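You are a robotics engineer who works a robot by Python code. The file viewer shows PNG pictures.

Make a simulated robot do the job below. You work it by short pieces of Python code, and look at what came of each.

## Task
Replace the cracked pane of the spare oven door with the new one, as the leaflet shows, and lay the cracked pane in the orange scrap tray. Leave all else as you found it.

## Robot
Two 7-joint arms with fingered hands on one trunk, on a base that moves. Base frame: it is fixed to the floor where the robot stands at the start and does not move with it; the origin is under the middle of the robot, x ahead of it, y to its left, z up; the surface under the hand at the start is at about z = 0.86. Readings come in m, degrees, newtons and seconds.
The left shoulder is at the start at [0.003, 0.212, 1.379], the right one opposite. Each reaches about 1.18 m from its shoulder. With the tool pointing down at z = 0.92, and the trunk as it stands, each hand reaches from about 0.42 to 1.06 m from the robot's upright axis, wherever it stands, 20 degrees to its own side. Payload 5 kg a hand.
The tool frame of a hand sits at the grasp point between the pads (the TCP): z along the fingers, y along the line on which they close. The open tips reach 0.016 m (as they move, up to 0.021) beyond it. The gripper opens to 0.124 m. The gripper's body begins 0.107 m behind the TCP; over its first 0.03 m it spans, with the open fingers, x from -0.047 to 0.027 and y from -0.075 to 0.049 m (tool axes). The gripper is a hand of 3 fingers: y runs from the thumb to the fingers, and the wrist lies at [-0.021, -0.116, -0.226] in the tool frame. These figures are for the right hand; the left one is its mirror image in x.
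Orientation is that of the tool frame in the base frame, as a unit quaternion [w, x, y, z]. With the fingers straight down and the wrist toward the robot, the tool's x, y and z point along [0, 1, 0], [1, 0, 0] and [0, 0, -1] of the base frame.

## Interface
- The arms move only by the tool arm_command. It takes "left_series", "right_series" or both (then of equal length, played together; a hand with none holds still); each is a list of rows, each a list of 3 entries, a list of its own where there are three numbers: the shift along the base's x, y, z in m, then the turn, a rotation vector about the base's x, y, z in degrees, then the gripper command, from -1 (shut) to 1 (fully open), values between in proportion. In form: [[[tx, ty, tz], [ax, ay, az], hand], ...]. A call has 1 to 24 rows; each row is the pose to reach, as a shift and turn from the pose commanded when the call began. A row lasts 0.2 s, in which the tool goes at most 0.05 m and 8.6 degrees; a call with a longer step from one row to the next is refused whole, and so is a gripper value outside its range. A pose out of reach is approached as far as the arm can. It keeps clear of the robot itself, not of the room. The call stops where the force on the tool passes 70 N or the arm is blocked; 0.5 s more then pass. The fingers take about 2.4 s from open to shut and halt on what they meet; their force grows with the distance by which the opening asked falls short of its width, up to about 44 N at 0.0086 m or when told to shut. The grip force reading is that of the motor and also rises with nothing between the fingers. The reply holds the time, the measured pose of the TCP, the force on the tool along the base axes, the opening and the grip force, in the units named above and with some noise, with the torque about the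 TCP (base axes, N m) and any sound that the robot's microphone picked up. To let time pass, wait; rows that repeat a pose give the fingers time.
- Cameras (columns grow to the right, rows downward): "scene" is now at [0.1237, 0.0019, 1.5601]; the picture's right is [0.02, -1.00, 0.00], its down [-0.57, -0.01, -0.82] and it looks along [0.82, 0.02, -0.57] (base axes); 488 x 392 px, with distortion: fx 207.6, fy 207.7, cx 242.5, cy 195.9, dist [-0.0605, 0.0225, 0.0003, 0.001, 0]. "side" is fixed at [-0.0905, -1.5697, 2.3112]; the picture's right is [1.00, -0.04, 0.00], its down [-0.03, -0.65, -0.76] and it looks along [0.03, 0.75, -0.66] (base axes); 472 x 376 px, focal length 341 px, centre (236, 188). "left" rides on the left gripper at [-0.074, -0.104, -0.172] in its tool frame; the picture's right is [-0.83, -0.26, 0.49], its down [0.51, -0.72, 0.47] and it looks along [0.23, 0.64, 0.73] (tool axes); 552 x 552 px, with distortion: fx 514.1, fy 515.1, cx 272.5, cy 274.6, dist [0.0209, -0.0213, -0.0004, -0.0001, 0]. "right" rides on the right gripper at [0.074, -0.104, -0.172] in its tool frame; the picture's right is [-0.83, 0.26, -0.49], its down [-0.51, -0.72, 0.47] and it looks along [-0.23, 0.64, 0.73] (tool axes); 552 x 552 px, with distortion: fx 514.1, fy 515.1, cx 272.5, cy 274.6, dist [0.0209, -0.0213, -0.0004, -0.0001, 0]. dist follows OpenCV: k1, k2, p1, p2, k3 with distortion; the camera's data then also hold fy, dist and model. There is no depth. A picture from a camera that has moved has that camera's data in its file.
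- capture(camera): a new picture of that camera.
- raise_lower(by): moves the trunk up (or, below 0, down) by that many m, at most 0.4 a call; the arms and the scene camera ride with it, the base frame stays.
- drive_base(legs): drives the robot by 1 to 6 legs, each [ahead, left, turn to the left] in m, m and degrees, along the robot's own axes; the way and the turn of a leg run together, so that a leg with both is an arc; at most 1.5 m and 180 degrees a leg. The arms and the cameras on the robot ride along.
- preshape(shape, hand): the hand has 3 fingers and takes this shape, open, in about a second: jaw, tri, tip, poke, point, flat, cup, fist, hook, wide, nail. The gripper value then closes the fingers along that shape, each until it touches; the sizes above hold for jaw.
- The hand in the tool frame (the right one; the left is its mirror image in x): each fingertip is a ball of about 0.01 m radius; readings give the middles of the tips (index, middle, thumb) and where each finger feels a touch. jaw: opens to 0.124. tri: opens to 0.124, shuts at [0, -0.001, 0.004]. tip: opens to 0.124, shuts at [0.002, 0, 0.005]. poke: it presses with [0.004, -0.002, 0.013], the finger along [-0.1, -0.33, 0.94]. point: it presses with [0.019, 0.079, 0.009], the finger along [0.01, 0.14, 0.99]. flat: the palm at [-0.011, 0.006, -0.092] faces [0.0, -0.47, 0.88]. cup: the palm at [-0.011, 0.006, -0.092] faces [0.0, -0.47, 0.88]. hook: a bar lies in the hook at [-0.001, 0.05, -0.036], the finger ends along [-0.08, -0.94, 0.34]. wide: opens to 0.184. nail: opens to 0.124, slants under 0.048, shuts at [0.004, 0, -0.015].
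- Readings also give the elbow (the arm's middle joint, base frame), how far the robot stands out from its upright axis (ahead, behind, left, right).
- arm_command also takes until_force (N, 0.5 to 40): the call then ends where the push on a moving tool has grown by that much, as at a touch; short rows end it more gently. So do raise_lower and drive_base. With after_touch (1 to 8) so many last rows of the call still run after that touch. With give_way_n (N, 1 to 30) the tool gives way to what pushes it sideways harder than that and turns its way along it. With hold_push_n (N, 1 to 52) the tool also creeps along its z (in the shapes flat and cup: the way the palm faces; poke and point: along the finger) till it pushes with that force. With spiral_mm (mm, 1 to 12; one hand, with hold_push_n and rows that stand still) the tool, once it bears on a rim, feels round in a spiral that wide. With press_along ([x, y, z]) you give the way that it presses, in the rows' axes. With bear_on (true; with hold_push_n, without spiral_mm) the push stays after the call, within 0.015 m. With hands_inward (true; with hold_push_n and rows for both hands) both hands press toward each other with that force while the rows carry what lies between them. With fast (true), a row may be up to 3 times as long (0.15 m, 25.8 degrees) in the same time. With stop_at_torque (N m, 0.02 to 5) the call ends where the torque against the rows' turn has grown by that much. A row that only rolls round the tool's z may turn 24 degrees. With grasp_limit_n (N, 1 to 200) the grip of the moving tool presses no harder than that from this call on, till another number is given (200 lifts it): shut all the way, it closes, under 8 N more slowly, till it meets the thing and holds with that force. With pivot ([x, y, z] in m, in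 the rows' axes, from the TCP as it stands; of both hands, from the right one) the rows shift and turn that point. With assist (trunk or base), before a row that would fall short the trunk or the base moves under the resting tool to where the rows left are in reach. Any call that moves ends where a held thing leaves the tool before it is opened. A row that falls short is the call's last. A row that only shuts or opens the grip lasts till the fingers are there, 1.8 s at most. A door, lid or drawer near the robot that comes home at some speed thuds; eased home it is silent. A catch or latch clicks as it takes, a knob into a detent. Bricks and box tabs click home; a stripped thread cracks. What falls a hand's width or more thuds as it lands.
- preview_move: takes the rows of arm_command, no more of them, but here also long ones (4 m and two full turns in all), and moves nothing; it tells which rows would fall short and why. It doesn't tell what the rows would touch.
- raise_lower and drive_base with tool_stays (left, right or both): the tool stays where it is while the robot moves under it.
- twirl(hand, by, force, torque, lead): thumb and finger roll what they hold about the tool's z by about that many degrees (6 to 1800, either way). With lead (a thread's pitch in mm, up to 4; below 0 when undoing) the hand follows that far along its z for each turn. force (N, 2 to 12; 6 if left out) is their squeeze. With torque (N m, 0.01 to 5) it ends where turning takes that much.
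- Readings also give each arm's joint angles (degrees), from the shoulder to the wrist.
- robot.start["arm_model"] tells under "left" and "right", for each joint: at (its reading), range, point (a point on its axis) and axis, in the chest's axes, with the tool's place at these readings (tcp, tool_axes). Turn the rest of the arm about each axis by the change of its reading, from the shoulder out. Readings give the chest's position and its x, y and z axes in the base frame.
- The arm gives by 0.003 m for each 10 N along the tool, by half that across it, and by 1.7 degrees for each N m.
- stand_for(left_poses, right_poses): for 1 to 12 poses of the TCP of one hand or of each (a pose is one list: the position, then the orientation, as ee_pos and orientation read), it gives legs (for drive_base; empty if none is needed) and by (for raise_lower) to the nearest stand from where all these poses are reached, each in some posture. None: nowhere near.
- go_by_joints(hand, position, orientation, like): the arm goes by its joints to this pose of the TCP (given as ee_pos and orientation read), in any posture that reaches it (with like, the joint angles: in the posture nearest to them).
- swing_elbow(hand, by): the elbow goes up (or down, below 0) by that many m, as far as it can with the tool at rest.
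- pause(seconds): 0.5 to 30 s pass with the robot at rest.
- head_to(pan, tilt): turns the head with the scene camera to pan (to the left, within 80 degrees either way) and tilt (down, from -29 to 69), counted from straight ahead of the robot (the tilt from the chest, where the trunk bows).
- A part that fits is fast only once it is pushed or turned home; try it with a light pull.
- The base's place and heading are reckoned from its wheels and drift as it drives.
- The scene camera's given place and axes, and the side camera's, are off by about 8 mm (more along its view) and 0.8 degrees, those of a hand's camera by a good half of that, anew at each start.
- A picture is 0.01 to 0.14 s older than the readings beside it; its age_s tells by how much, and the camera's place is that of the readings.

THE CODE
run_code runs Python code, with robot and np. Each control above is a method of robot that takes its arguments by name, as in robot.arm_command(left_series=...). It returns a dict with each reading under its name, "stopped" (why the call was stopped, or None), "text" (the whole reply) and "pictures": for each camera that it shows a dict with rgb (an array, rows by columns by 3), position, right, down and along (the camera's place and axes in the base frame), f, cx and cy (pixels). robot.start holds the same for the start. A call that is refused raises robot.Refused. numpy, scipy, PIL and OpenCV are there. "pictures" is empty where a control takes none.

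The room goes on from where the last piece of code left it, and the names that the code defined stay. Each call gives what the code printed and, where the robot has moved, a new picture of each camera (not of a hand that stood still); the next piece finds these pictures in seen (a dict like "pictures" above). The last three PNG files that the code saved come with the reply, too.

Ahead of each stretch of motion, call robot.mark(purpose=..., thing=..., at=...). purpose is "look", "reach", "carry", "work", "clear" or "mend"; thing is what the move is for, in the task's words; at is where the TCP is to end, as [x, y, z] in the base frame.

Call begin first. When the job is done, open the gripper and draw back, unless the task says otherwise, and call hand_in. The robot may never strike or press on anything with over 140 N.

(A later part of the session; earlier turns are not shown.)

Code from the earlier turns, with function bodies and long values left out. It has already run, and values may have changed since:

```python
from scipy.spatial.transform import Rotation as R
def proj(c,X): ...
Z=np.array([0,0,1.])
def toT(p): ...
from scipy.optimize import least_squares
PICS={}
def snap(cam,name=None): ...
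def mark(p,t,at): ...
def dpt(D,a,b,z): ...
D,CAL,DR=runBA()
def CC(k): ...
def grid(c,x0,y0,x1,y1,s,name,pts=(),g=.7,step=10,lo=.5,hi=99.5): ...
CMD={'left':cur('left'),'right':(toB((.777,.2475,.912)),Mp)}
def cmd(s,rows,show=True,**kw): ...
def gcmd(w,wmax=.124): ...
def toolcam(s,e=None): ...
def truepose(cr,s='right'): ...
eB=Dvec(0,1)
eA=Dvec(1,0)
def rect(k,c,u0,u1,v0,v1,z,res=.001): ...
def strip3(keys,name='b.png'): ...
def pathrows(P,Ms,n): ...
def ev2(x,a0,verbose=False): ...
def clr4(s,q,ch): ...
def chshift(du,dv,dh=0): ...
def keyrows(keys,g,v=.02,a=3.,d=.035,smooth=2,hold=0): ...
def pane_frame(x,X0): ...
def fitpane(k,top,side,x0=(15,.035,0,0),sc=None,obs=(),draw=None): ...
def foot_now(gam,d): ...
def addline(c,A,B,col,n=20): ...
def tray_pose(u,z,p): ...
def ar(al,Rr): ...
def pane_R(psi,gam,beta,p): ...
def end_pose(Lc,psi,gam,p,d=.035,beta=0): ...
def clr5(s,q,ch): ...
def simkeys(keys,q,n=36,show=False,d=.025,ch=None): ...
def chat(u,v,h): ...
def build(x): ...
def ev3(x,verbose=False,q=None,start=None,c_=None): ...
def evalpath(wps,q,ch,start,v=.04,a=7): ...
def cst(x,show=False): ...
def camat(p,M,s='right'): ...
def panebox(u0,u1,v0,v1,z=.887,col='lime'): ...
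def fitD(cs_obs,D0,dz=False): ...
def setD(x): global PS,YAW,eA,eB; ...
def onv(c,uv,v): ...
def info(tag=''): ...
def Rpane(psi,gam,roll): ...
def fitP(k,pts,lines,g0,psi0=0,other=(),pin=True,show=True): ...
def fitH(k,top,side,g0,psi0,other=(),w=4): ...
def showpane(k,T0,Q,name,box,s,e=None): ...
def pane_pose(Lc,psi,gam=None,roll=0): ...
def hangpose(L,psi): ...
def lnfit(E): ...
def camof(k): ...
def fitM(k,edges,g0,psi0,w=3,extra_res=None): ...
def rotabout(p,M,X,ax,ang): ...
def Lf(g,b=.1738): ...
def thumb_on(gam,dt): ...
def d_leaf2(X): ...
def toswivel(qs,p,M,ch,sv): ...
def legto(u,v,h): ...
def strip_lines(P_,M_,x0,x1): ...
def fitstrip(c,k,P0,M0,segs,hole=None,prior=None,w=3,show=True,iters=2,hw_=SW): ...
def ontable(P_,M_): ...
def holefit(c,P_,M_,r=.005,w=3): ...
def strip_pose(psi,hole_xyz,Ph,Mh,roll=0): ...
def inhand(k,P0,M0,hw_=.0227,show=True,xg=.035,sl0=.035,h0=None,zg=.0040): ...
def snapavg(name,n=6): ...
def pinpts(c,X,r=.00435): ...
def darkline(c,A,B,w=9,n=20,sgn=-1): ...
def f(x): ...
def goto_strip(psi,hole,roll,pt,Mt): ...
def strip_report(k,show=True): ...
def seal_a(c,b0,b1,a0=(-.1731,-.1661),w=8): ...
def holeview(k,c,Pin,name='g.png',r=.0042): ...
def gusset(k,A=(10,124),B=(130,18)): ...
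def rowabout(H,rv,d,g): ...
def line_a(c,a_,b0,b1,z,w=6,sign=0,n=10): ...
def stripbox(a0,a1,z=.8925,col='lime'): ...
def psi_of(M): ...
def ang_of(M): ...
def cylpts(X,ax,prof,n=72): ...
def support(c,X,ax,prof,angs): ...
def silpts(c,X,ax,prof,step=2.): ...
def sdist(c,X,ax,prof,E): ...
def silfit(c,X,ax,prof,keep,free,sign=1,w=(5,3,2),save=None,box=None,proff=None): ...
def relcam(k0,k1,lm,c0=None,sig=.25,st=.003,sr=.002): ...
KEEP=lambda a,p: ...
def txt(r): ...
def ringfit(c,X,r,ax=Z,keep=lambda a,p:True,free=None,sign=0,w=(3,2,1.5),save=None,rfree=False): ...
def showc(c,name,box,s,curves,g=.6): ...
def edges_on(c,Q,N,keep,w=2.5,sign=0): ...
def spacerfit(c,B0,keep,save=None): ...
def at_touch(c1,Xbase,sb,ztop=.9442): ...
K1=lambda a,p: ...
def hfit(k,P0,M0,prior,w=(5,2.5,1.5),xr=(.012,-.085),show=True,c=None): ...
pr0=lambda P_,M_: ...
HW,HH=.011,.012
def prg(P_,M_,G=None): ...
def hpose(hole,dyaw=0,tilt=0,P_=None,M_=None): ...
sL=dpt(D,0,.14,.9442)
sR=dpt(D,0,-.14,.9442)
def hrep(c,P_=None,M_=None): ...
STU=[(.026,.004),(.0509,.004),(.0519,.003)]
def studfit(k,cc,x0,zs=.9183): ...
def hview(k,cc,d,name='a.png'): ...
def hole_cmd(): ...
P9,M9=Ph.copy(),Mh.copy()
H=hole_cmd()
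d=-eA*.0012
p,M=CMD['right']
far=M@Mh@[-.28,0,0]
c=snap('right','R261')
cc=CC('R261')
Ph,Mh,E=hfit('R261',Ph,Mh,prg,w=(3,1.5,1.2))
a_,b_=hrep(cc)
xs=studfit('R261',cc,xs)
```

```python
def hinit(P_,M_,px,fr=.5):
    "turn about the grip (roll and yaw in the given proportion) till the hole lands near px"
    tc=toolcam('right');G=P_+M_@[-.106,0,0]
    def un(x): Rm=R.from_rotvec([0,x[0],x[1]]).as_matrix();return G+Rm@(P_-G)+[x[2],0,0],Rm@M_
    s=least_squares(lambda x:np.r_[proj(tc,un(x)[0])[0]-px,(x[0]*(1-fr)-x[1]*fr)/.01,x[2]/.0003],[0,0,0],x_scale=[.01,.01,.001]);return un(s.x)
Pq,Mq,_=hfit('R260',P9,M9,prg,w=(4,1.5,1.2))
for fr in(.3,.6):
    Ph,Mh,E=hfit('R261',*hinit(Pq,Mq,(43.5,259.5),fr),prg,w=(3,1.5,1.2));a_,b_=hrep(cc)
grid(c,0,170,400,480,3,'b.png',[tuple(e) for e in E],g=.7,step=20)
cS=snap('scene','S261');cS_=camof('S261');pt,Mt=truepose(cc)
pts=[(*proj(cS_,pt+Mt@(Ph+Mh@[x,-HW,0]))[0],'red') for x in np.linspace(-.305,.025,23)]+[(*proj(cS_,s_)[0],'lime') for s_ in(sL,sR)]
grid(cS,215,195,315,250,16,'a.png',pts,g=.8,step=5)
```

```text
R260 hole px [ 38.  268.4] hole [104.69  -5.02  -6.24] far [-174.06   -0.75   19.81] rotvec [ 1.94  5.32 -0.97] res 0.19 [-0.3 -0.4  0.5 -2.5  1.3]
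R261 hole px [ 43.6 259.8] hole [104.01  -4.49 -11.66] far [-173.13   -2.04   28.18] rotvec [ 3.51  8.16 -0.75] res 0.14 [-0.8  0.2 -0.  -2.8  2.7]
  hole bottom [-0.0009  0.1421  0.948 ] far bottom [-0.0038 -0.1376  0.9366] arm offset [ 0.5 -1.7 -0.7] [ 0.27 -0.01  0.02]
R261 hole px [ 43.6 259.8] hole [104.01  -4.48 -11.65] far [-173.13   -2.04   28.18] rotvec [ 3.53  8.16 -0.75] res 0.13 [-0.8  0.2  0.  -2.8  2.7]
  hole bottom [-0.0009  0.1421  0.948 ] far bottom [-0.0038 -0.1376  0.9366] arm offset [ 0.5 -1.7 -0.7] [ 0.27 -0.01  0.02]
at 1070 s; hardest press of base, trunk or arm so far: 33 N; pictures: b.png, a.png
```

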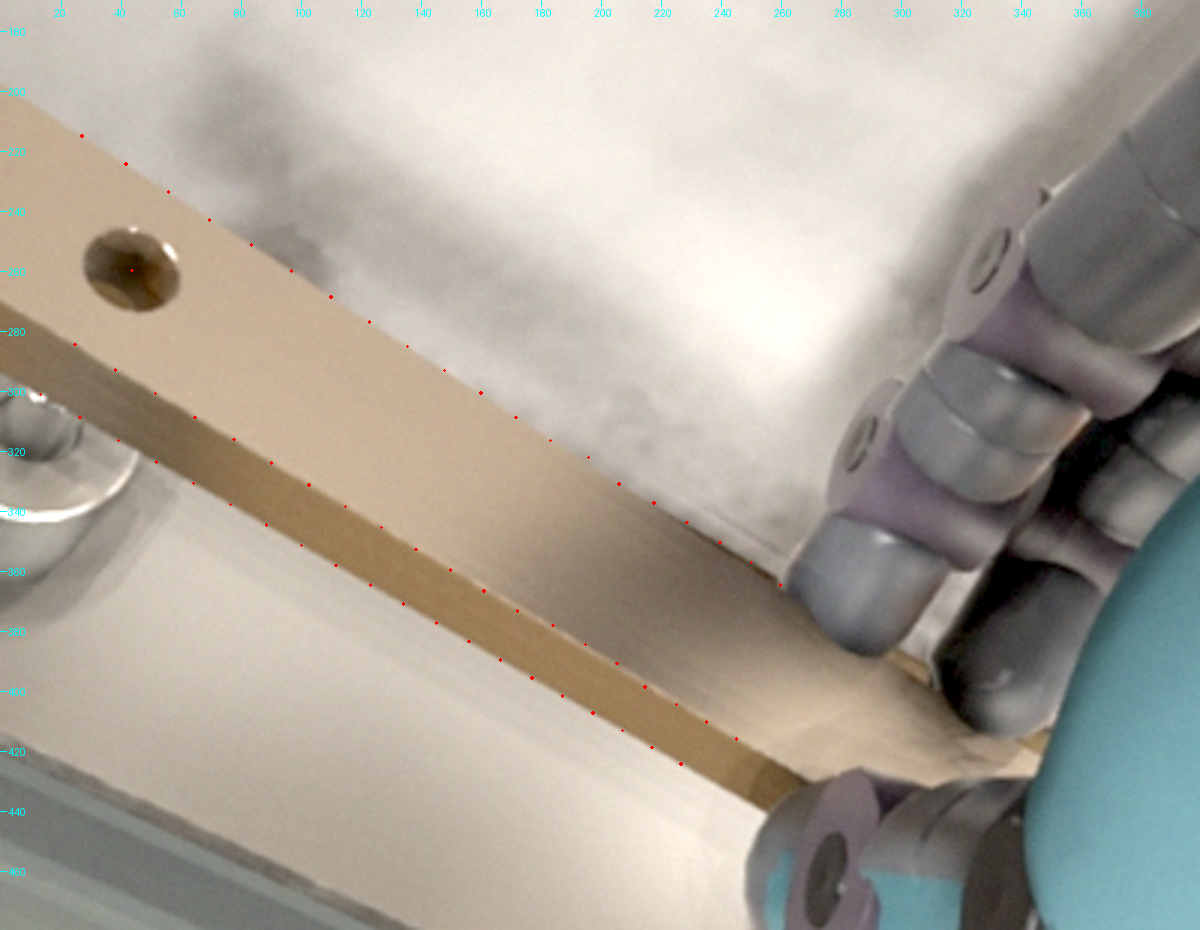

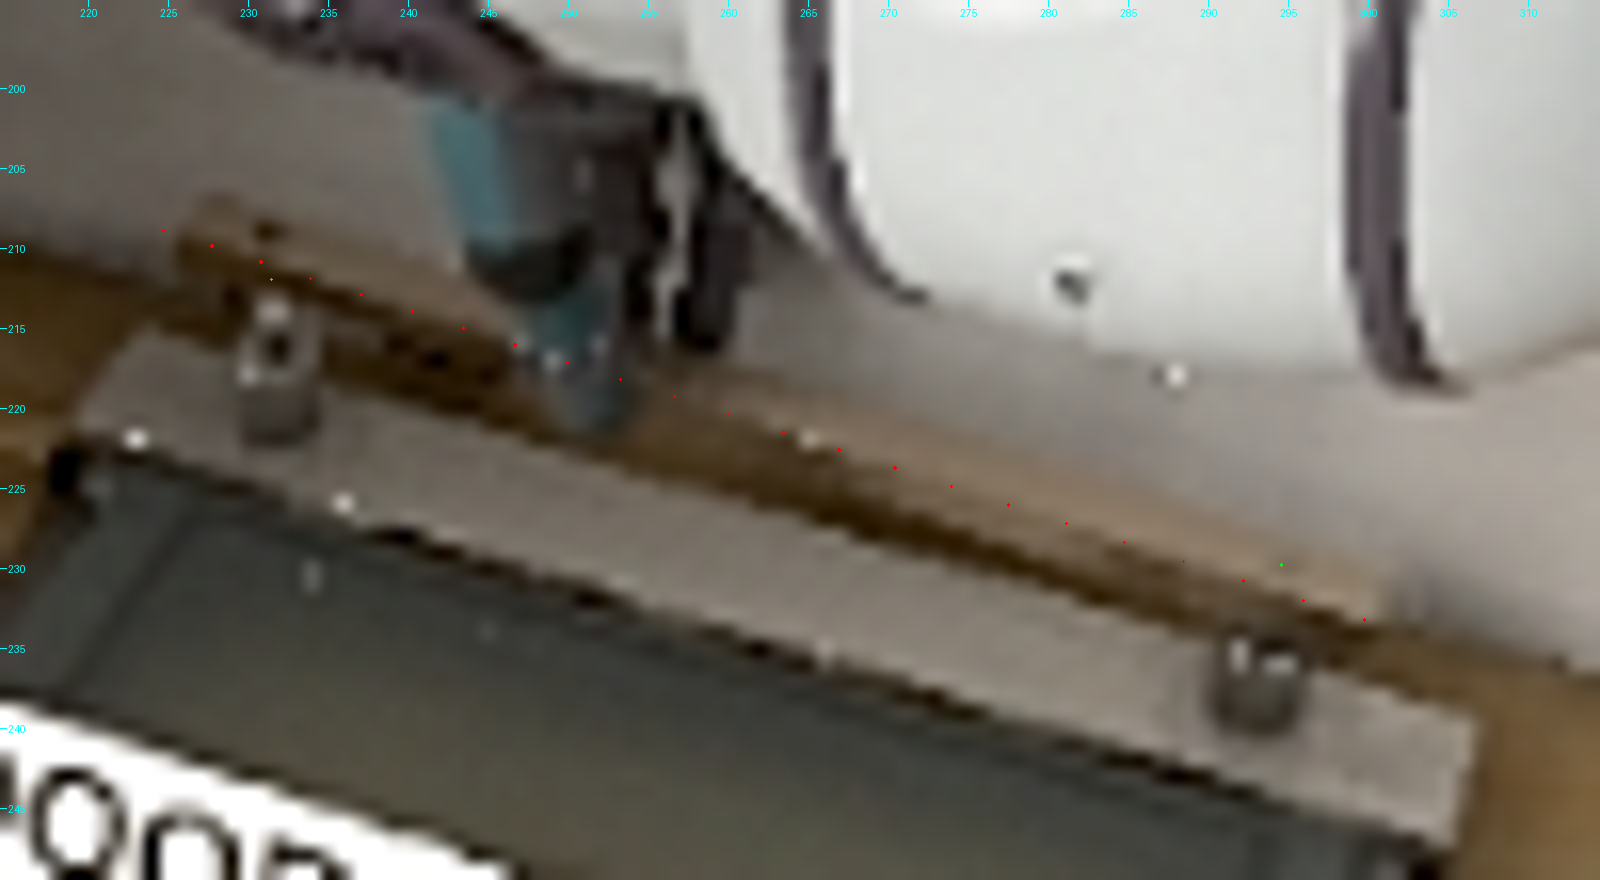

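```python
r=cmd('right',[[-eA*.0002-Z*z,[0,0,0],-1] for z in(.002,.004,.006,.008,.008)])
c=snap('right','R262');cc=CC('R262');info()
grid(c,0,215,100,365,8,'a.png',g=.6)
```

```text
t 1071.0 stopped: None {}
  right T [0.9839 0.3138 0.9514] F [ 0.6 -2.1 -1.3] w 0.0124 gf 21.5 q [82.7, 19.4, -93.6, 79.1, 39.2, -83.5, 89.5] elb [ 0.778 -0.106  1.264]
  extra {'right_touch': [[0.0087, 0.0079, 0.0048], [-0.0138, 0.0092, 0.0076], [0.0012, -0.0132, 0.0054]], 'hardest press of base, trunk or arm so far': '33 N'}
 F [ 0.6 -2.1 -1.3] tq [ 0.01 -0.03 -0.04] w 0.0124 gf 21.5
  tips [[8.9, 14.0, 5.5], [-14.3, 15.6, 3.7], [0.7, -21.1, 3.9]] touch rel [[-0.2, -6.1, -0.7], [0.5, -6.4, 3.9], [0.5, 7.9, 1.5]] torque [ 0.01 -0.03 -0.04]
at 1071 s; hardest press of base, trunk or arm so far: 33 N; pictures: scene, right, side, a.png
```

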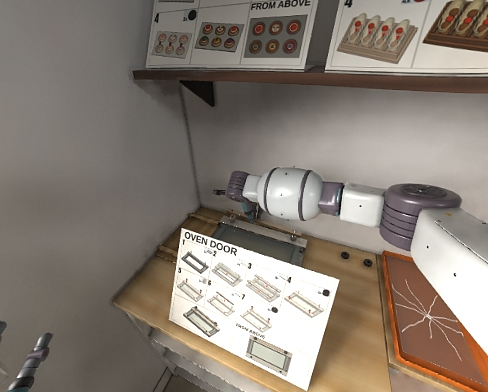

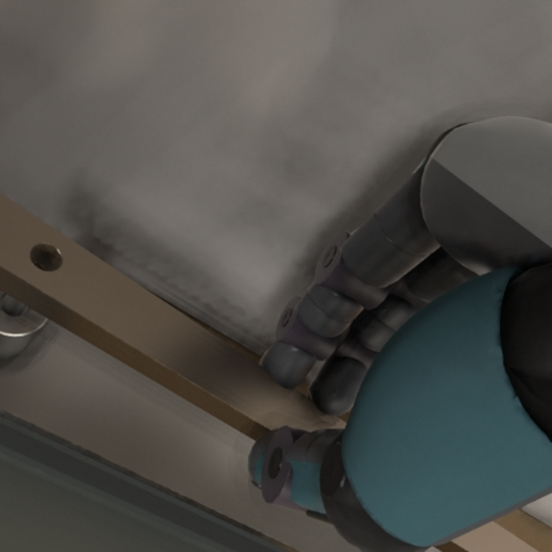

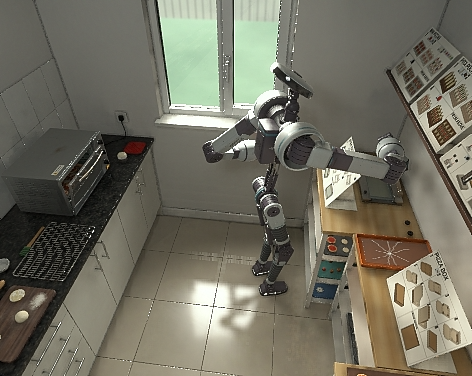

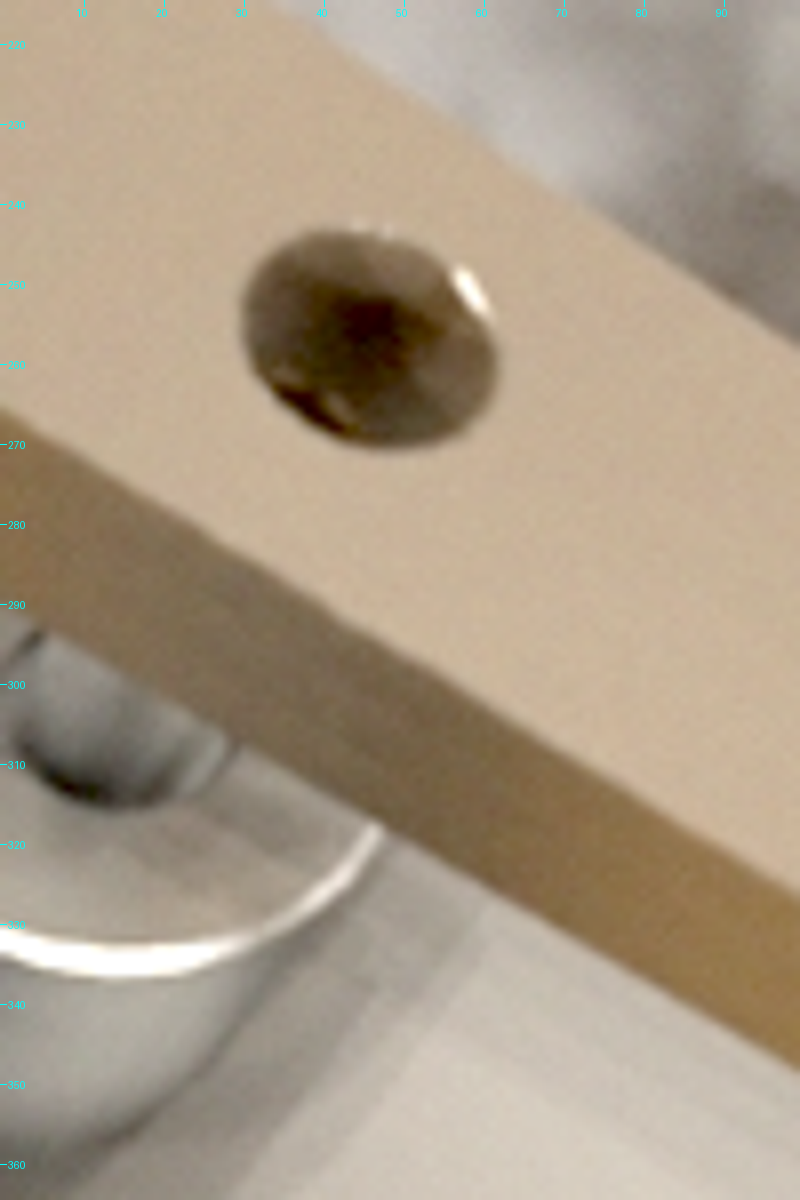

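```python
P61,M61=Ph.copy(),Mh.copy()
Ph,Mh,E=hfit('R262',*hinit(P61,M61,(45.7,257),.5),prg,w=(3,1.5,1.2));a_,b_=hrep(cc);line_a(cc,-.0272,.13,.02,.8923,w=4);xs=studfit('R262',cc,xs);print('needed',(xs+[0,.14]-a_[:2])*1000)
def hview(k,cc,d,name='a.png',box=(0,230,80,345),s=10):
    pt,Mt=truepose(cc);Xs_=sL-Z*.0519+d[0]*eA+d[1]*eB;tc=toolcam('right')
    showc(PICS[k],name,box,s,[(silpts(cc,Xs_,Z,STU,2.5)[0],'lime'),(proj(cc,cylpts(Xs_,Z,[(.0519,.003)],16)),'yellow'),(proj(tc,cylpts(Ph+Mh@[0,0,HH],Mh[:,2],[(0,.0048)],24)),'red')],g=.6)
hview('R262',cc,xs)
cS=snap('scene','S262');grid(cS,215,195,315,250,16,'b.png',g=.8,step=5)
```

```text
R262 hole px [ 45.9 257. ] hole [103.66  -4.32 -13.55] far [-172.61   -2.27   31.95] rotvec [ 3.64  9.34 -0.72] res 0.14 [-0.7  0.1  0.6 -2.9  2.8]
  hole bottom [-0.001   0.1427  0.942 ] far bottom [-0.0046 -0.1368  0.9255] arm offset [ 0.3 -1.2 -0.4] [ 0.12 -0.09 -0.07]
  line -0.0272: a at b0 -0.0282 slope 0.0054 res 0.05 mm
  stud [-2.14  3.23] 0.15 39
needed [-1.1193  0.5446]
at 1071 s; hardest press of base, trunk or arm so far: 33 N; pictures: a.png, b.png
```

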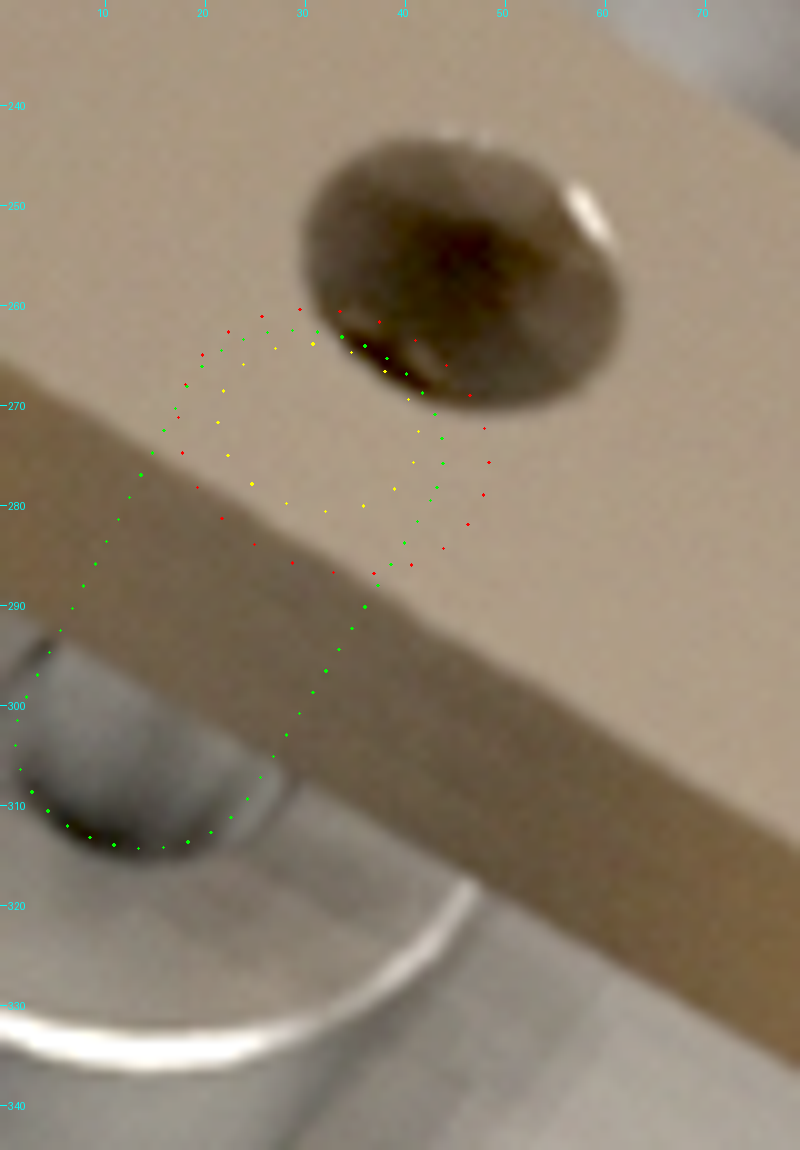

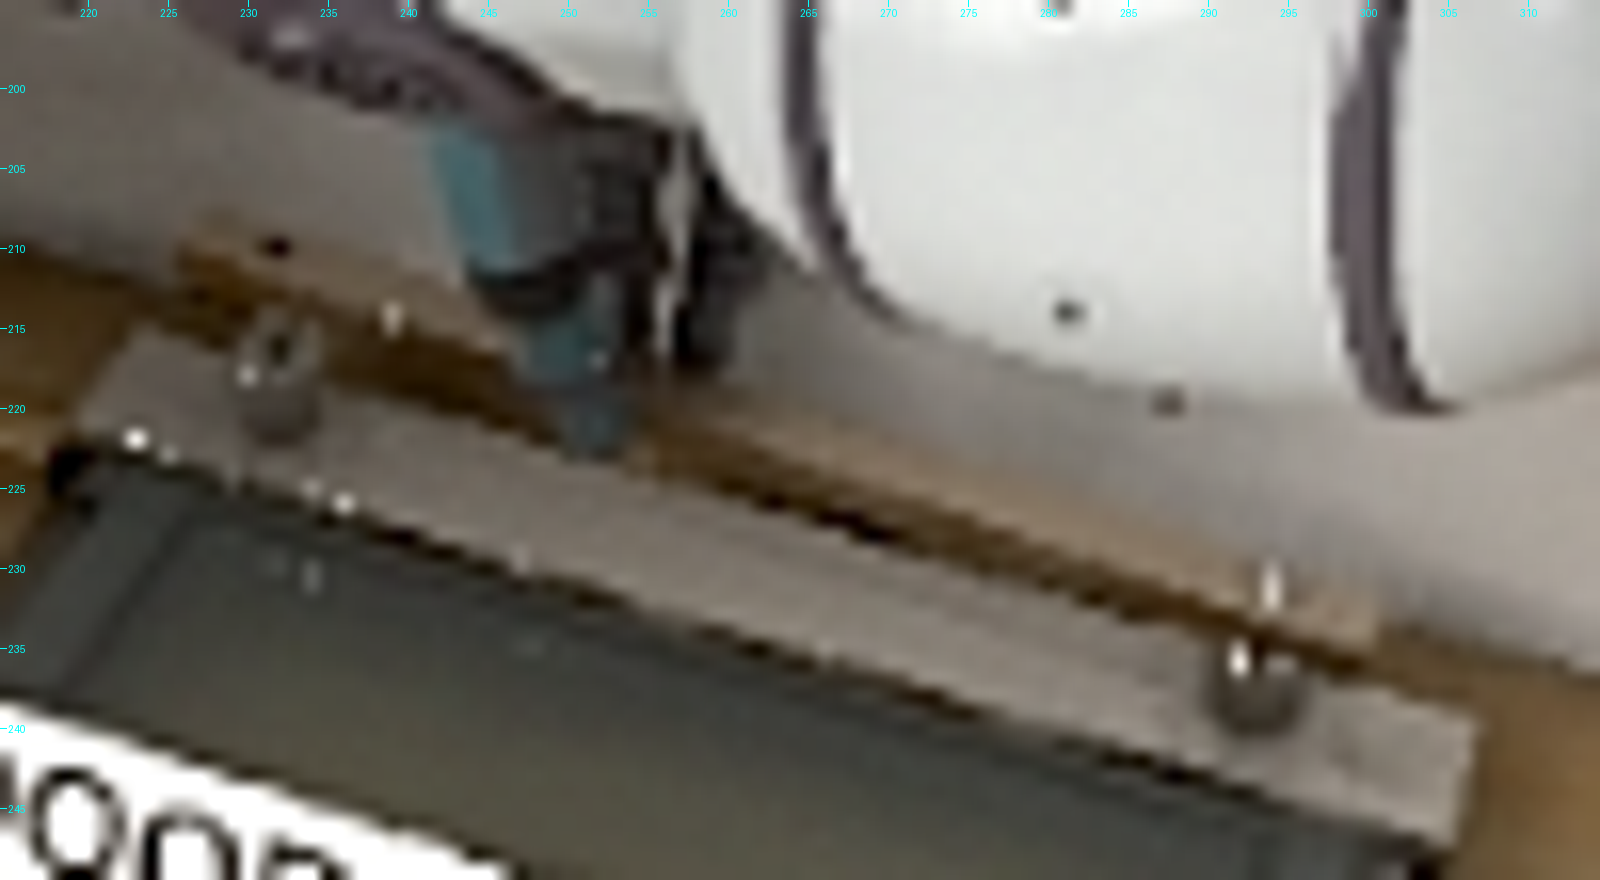

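```python
d=-eA*.0003+eB*.0007
r=cmd('right',[[d-Z*z,[0,0,0],-1] for z in(.0005,.002,.004,.006,.008,.010)],until_force=4);txt(r)
c=snap('right','R263');cc=CC('R263');info()
grid(c,0,195,100,345,8,'a.png',g=.6)
```

```text
t 1073.1 stopped: stopped in row 6 (right hand): the force on the tool changed by as much as was asked; the commanded pose now lies on the row's line, as far along as the tool got {}
  right T [0.9844 0.3145 0.9429] F [ 1.5 -2.4  0.9] w 0.012 gf 21.9 q [82.6, 19.0, -94.6, 78.4, 39.2, -82.8, 90.0] elb [ 0.781 -0.102  1.263]
  extra {'right_touch': [[0.0084, 0.0076, 0.0046], [-0.0135, 0.0088, 0.0084], [0.0013, -0.0139, 0.0048]], 'hardest press of base, trunk or arm so far': '33 N'}
['clock: 1073.1', 'hardest press of base, trunk or arm so far: 33 N', "stopped in row 6 (right hand): the force on the tool changed by as much as was asked; the commanded pose now lies on the row's line, as far along as the tool got"]
 F [ 1.5 -2.4  0.9] tq [-0.06 -0.06  0.01] w 0.012 gf 21.9
  tips [[9.5, 15.1, 4.7], [-14.3, 15.6, 3.7], [0.7, -21.1, 3.9]] touch rel [[-1.1, -7.5, -0.1], [0.8, -6.8, 4.7], [0.6, 7.2, 0.9]] torque [-0.06 -0.06  0.01]
at 1073 s; hardest press of base, trunk or arm so far: 33 N; pictures: scene, right, side, a.png
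```

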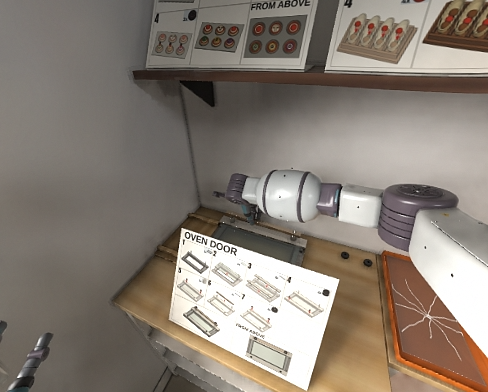

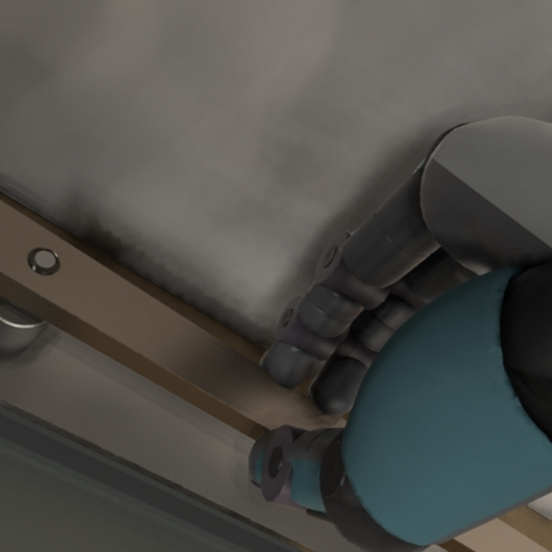

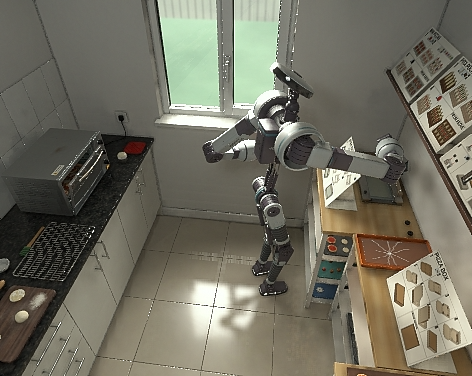

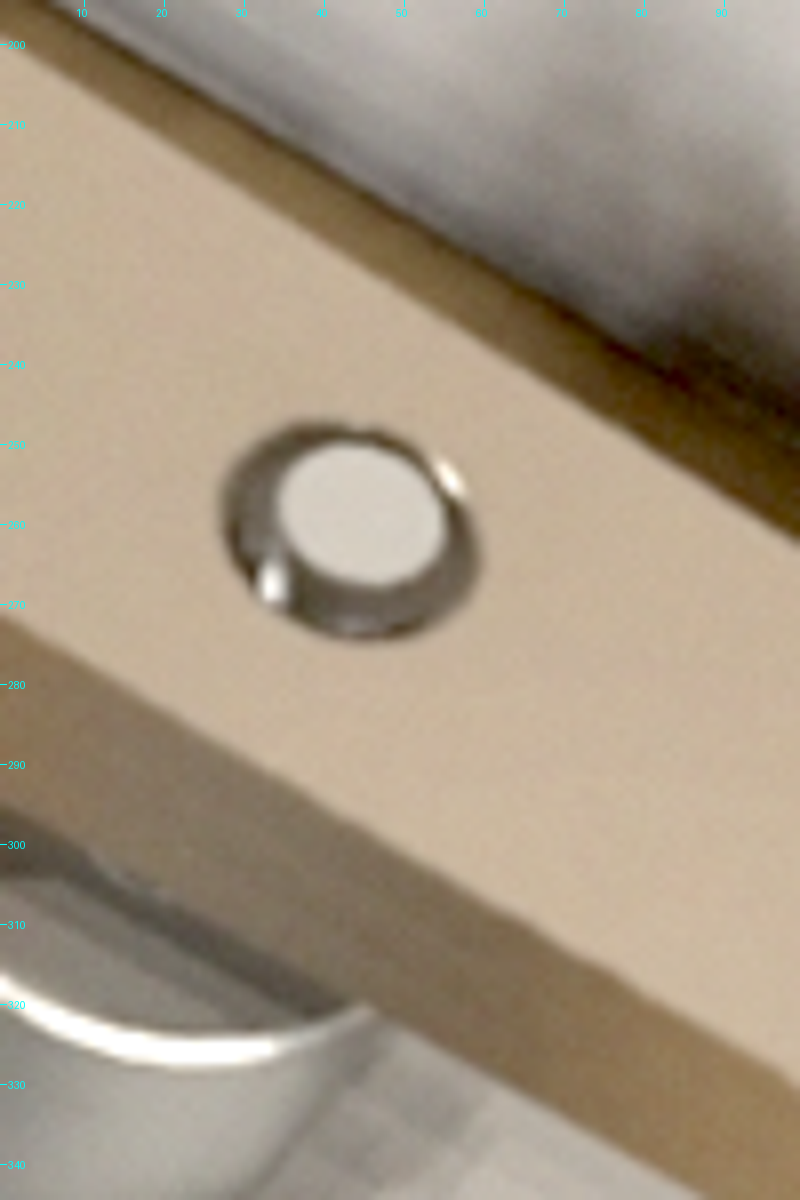

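```python
Hf=dpt(D,-.002,-.138,.924)
r=cmd('right',[rowabout(Hf,-eA*a_,eB*.0004*a_/2.4,-1) for a_ in(.6,1.2,1.8,2.3,2.6)],until_force=5);txt(r);info()
c=snap('right','R264');grid(c,0,195,100,345,8,'a.png',g=.6)
```

```text
t 1074.4 stopped: stopped in row 4 (right hand): the force on the tool changed by as much as was asked; the commanded pose now lies on the row's line, as far along as the tool got {}
  right T [0.9846 0.3144 0.9429] F [ 0.5 -0.9  1.1] w 0.012 gf 21.9 q [82.7, 18.4, -94.7, 77.6, 39.4, -83.8, 89.1] elb [ 0.775 -0.093  1.264]
  extra {'right_touch': [[0.0083, 0.0083, 0.0042], [-0.0133, 0.0089, 0.0079], [0.0013, -0.0141, 0.0055]], 'hardest press of base, trunk or arm so far': '33 N'}
['clock: 1074.4', 'hardest press of base, trunk or arm so far: 33 N', "stopped in row 4 (right hand): the force on the tool changed by as much as was asked; the commanded pose now lies on the row's line, as far along as the tool got"]
 F [ 0.5 -0.9  1.1] tq [-0.04 -0.01 -0.02] w 0.012 gf 21.9
  tips [[8.9, 13.8, 4.7], [-14.3, 15.6, 3.7], [0.7, -21.1, 3.9]] touch rel [[-0.6, -5.5, -0.5], [1.0, -6.7, 4.2], [0.6, 7.0, 1.6]] torque [-0.04 -0.01 -0.02]
at 1074 s; hardest press of base, trunk or arm so far: 33 N; pictures: scene, side, a.png
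```

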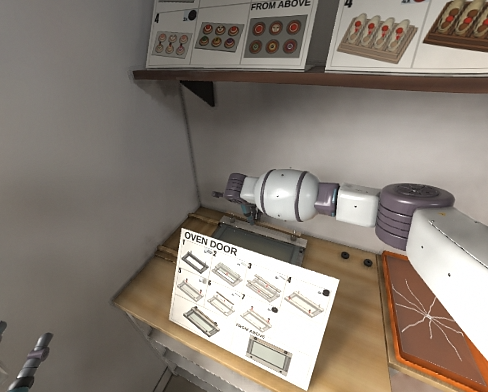

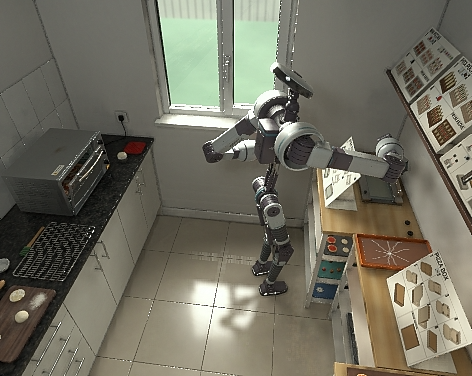

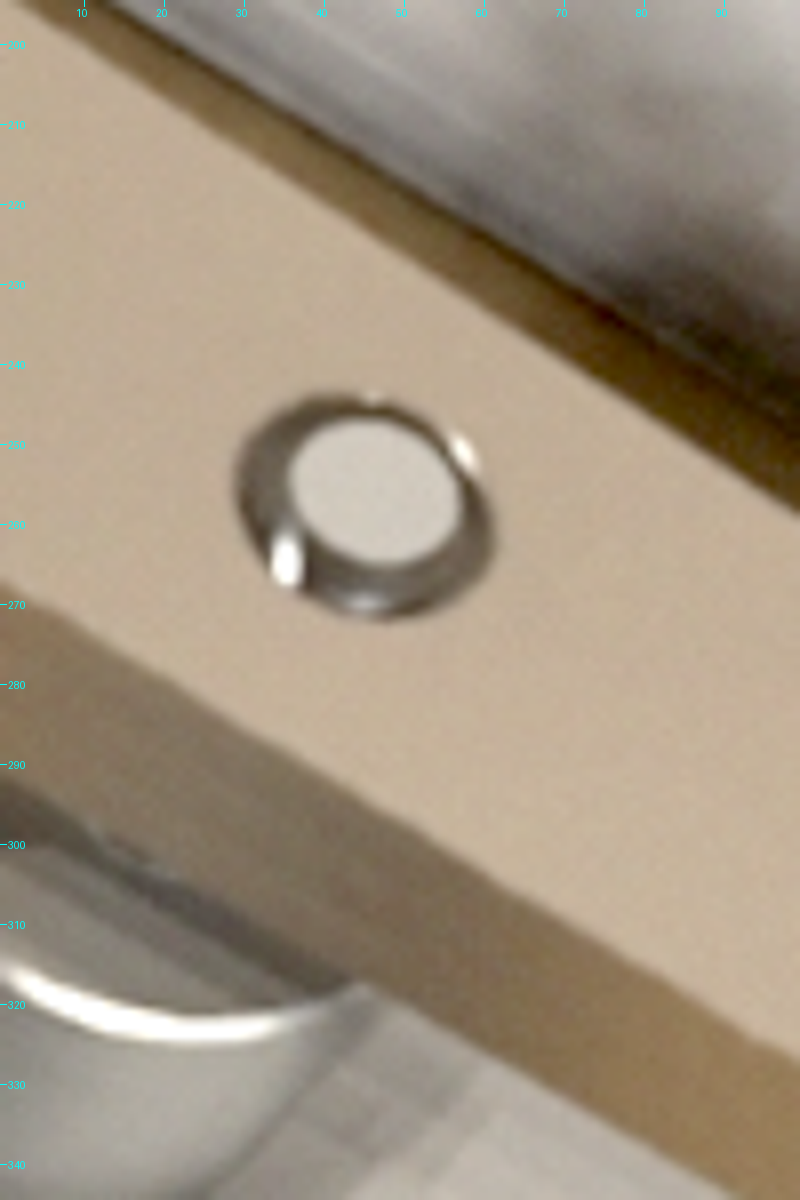

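```python
g36=gcmd(.036)
r=cmd('right',[[[0,0,0],[0,0,0],g36]]*2);txt(r);info()
c=snap('right','R265');grid(c,0,195,130,365,7,'a.png',g=.6)
cS=snap('scene','S265');grid(cS,215,195,315,250,16,'b.png',g=.8,step=5)
```

```text
t 1076.0 stopped: None {}
  right T [0.9846 0.3147 0.9428] F [-0.7  0.3  0.3] w 0.0358 gf 0.0 q [82.6, 18.4, -94.7, 77.5, 39.5, -83.7, 89.1] elb [ 0.775 -0.093  1.264]
  extra {'left_mean force': [-0.07, -0.1, -0.29], 'right_mean force': [-0.05, -0.18, 0.34], 'hardest press of base, trunk or arm so far': '33 N'}
['clock: 1076.0', 'hardest press of base, trunk or arm so far: 33 N']
 F [-0.7  0.3  0.3] tq [ 0.01 -0.01  0.01] w 0.0358 gf 0.0
  tips [[9.3, 28.4, 4.8], [-14.9, 27.0, 5.9], [0.1, -29.1, 4.3]] touch rel None torque [ 0.01 -0.01  0.01]
at 1076 s; hardest press of base, trunk or arm so far: 33 N; pictures: scene, right, side, a.png, b.png
```

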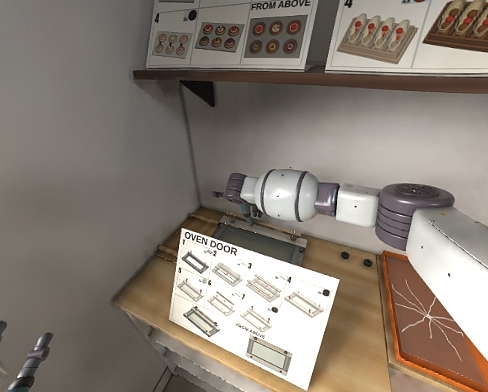

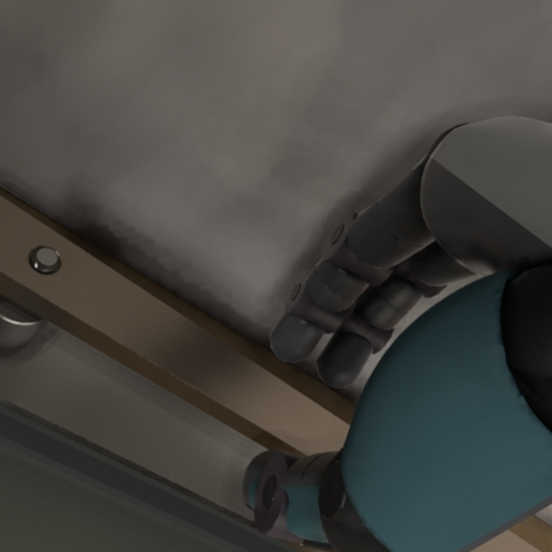

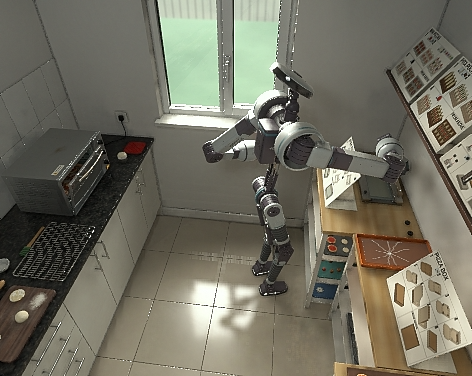

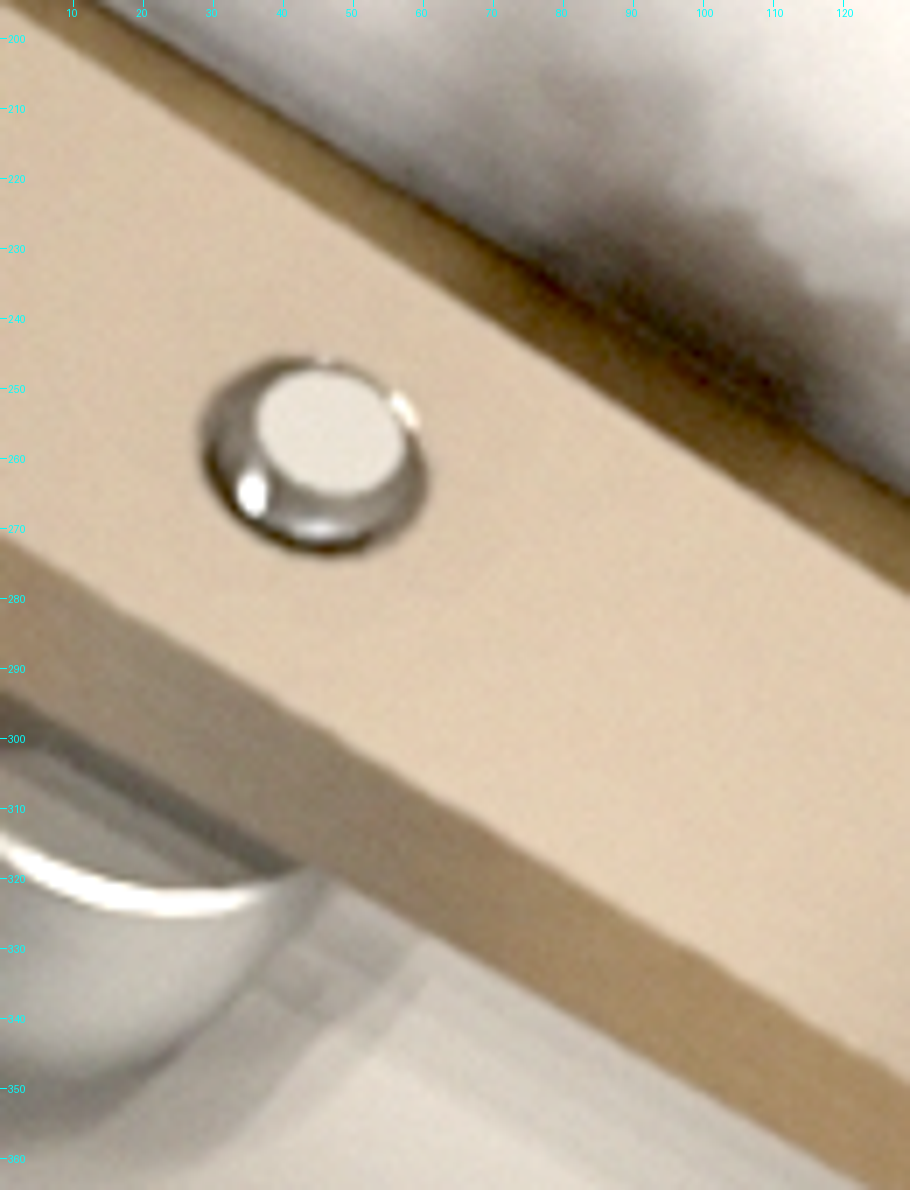

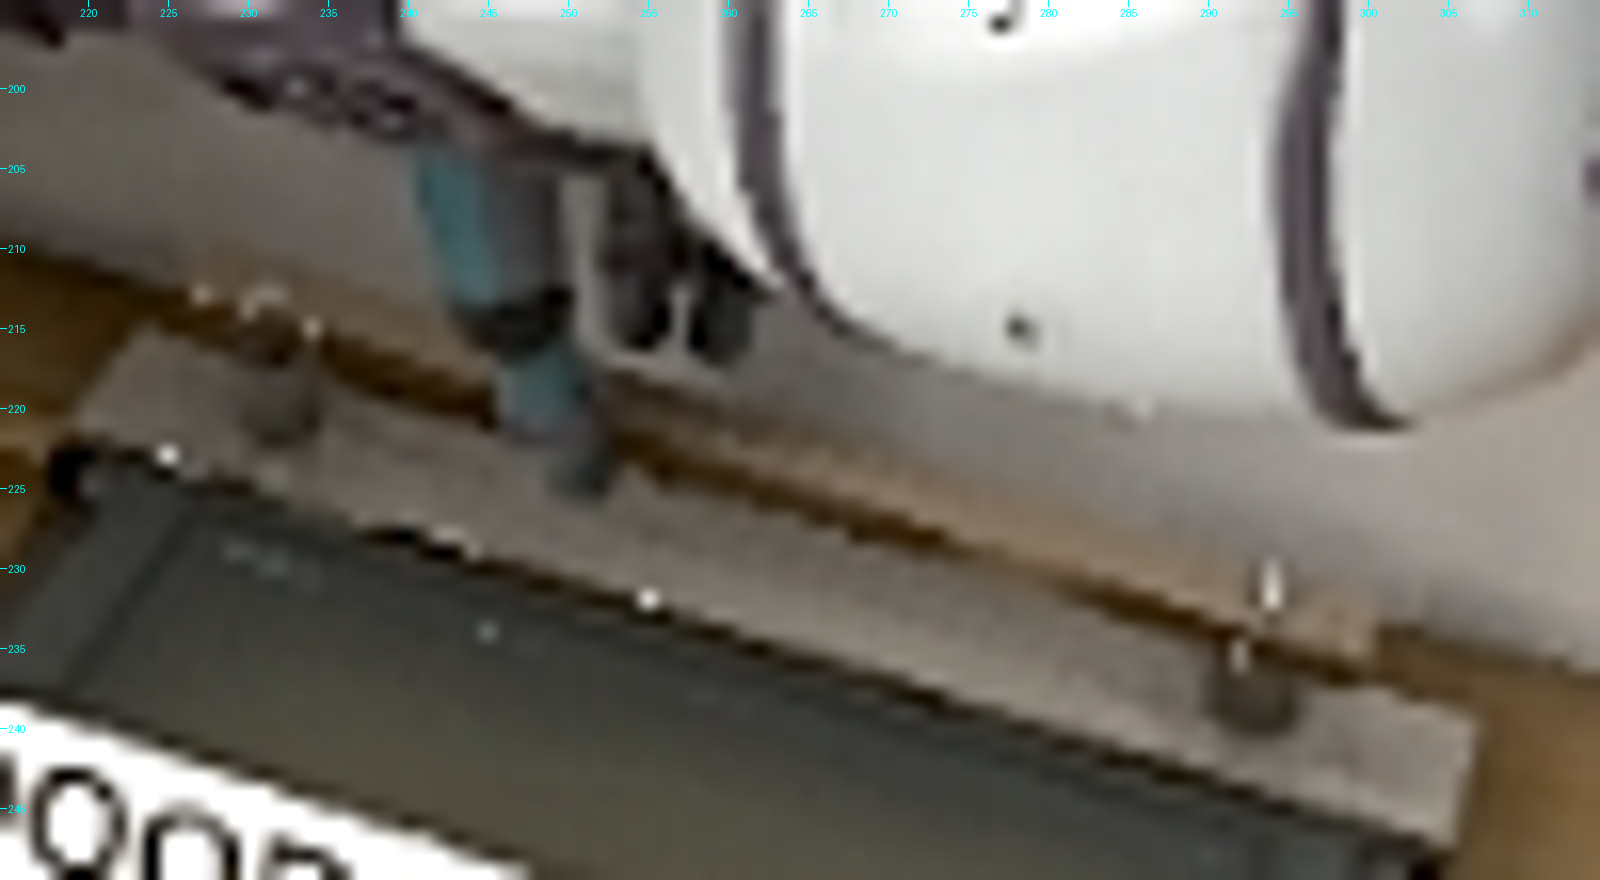

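```python
mark('work','handle',CMD['right'][0]+eA*.008-Z*.007)
rows=[[eA*.004-Z*.002,[0,0,0],g36]]+[[eA*(.004+.0008*i)-Z*(.002+.0007*i),[0,0,0],g36] for i in range(1,7)]
r=cmd('right',rows,until_force=2.5);txt(r);info()
c=snap('right','R266');grid(c,0,195,130,365,7,'a.png',g=.6)
```

```text
t 1078.1 stopped: stopped in row 7 (right hand): the force on the tool changed by as much as was asked; the commanded pose now lies on the row's line, as far along as the tool got {}
  right T [0.9903 0.3158 0.9365] F [-2.1  0.3  0.2] w 0.0353 gf 0.1 q [82.2, 18.0, -94.6, 76.1, 39.2, -82.9, 88.5] elb [ 0.773 -0.095  1.259]
  extra {'right_touch': [None, [-0.0161, 0.0713, -0.0394], [-0.0002, -0.0192, 0.0061]], 'hardest press of base, trunk or arm so far': '33 N'}
['clock: 1078.1', 'hardest press of base, trunk or arm so far: 33 N', "stopped in row 7 (right hand): the force on the tool changed by as much as was asked; the commanded pose now lies on the row's line, as far along as the tool got"]
 F [-2.1  0.3  0.2] tq [0.   0.   0.03] w 0.0353 gf 0.1
  tips [[9.3, 28.4, 4.8], [-16.1, 28.0, 4.5], [0.1, -29.1, 4.3]] touch rel [None, [0.0, 43.3, -43.9], [-0.3, 9.9, 1.8]] torque [0.   0.   0.03]
at 1078 s; hardest press of base, trunk or arm so far: 33 N; pictures: scene, right, side, a.png
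```

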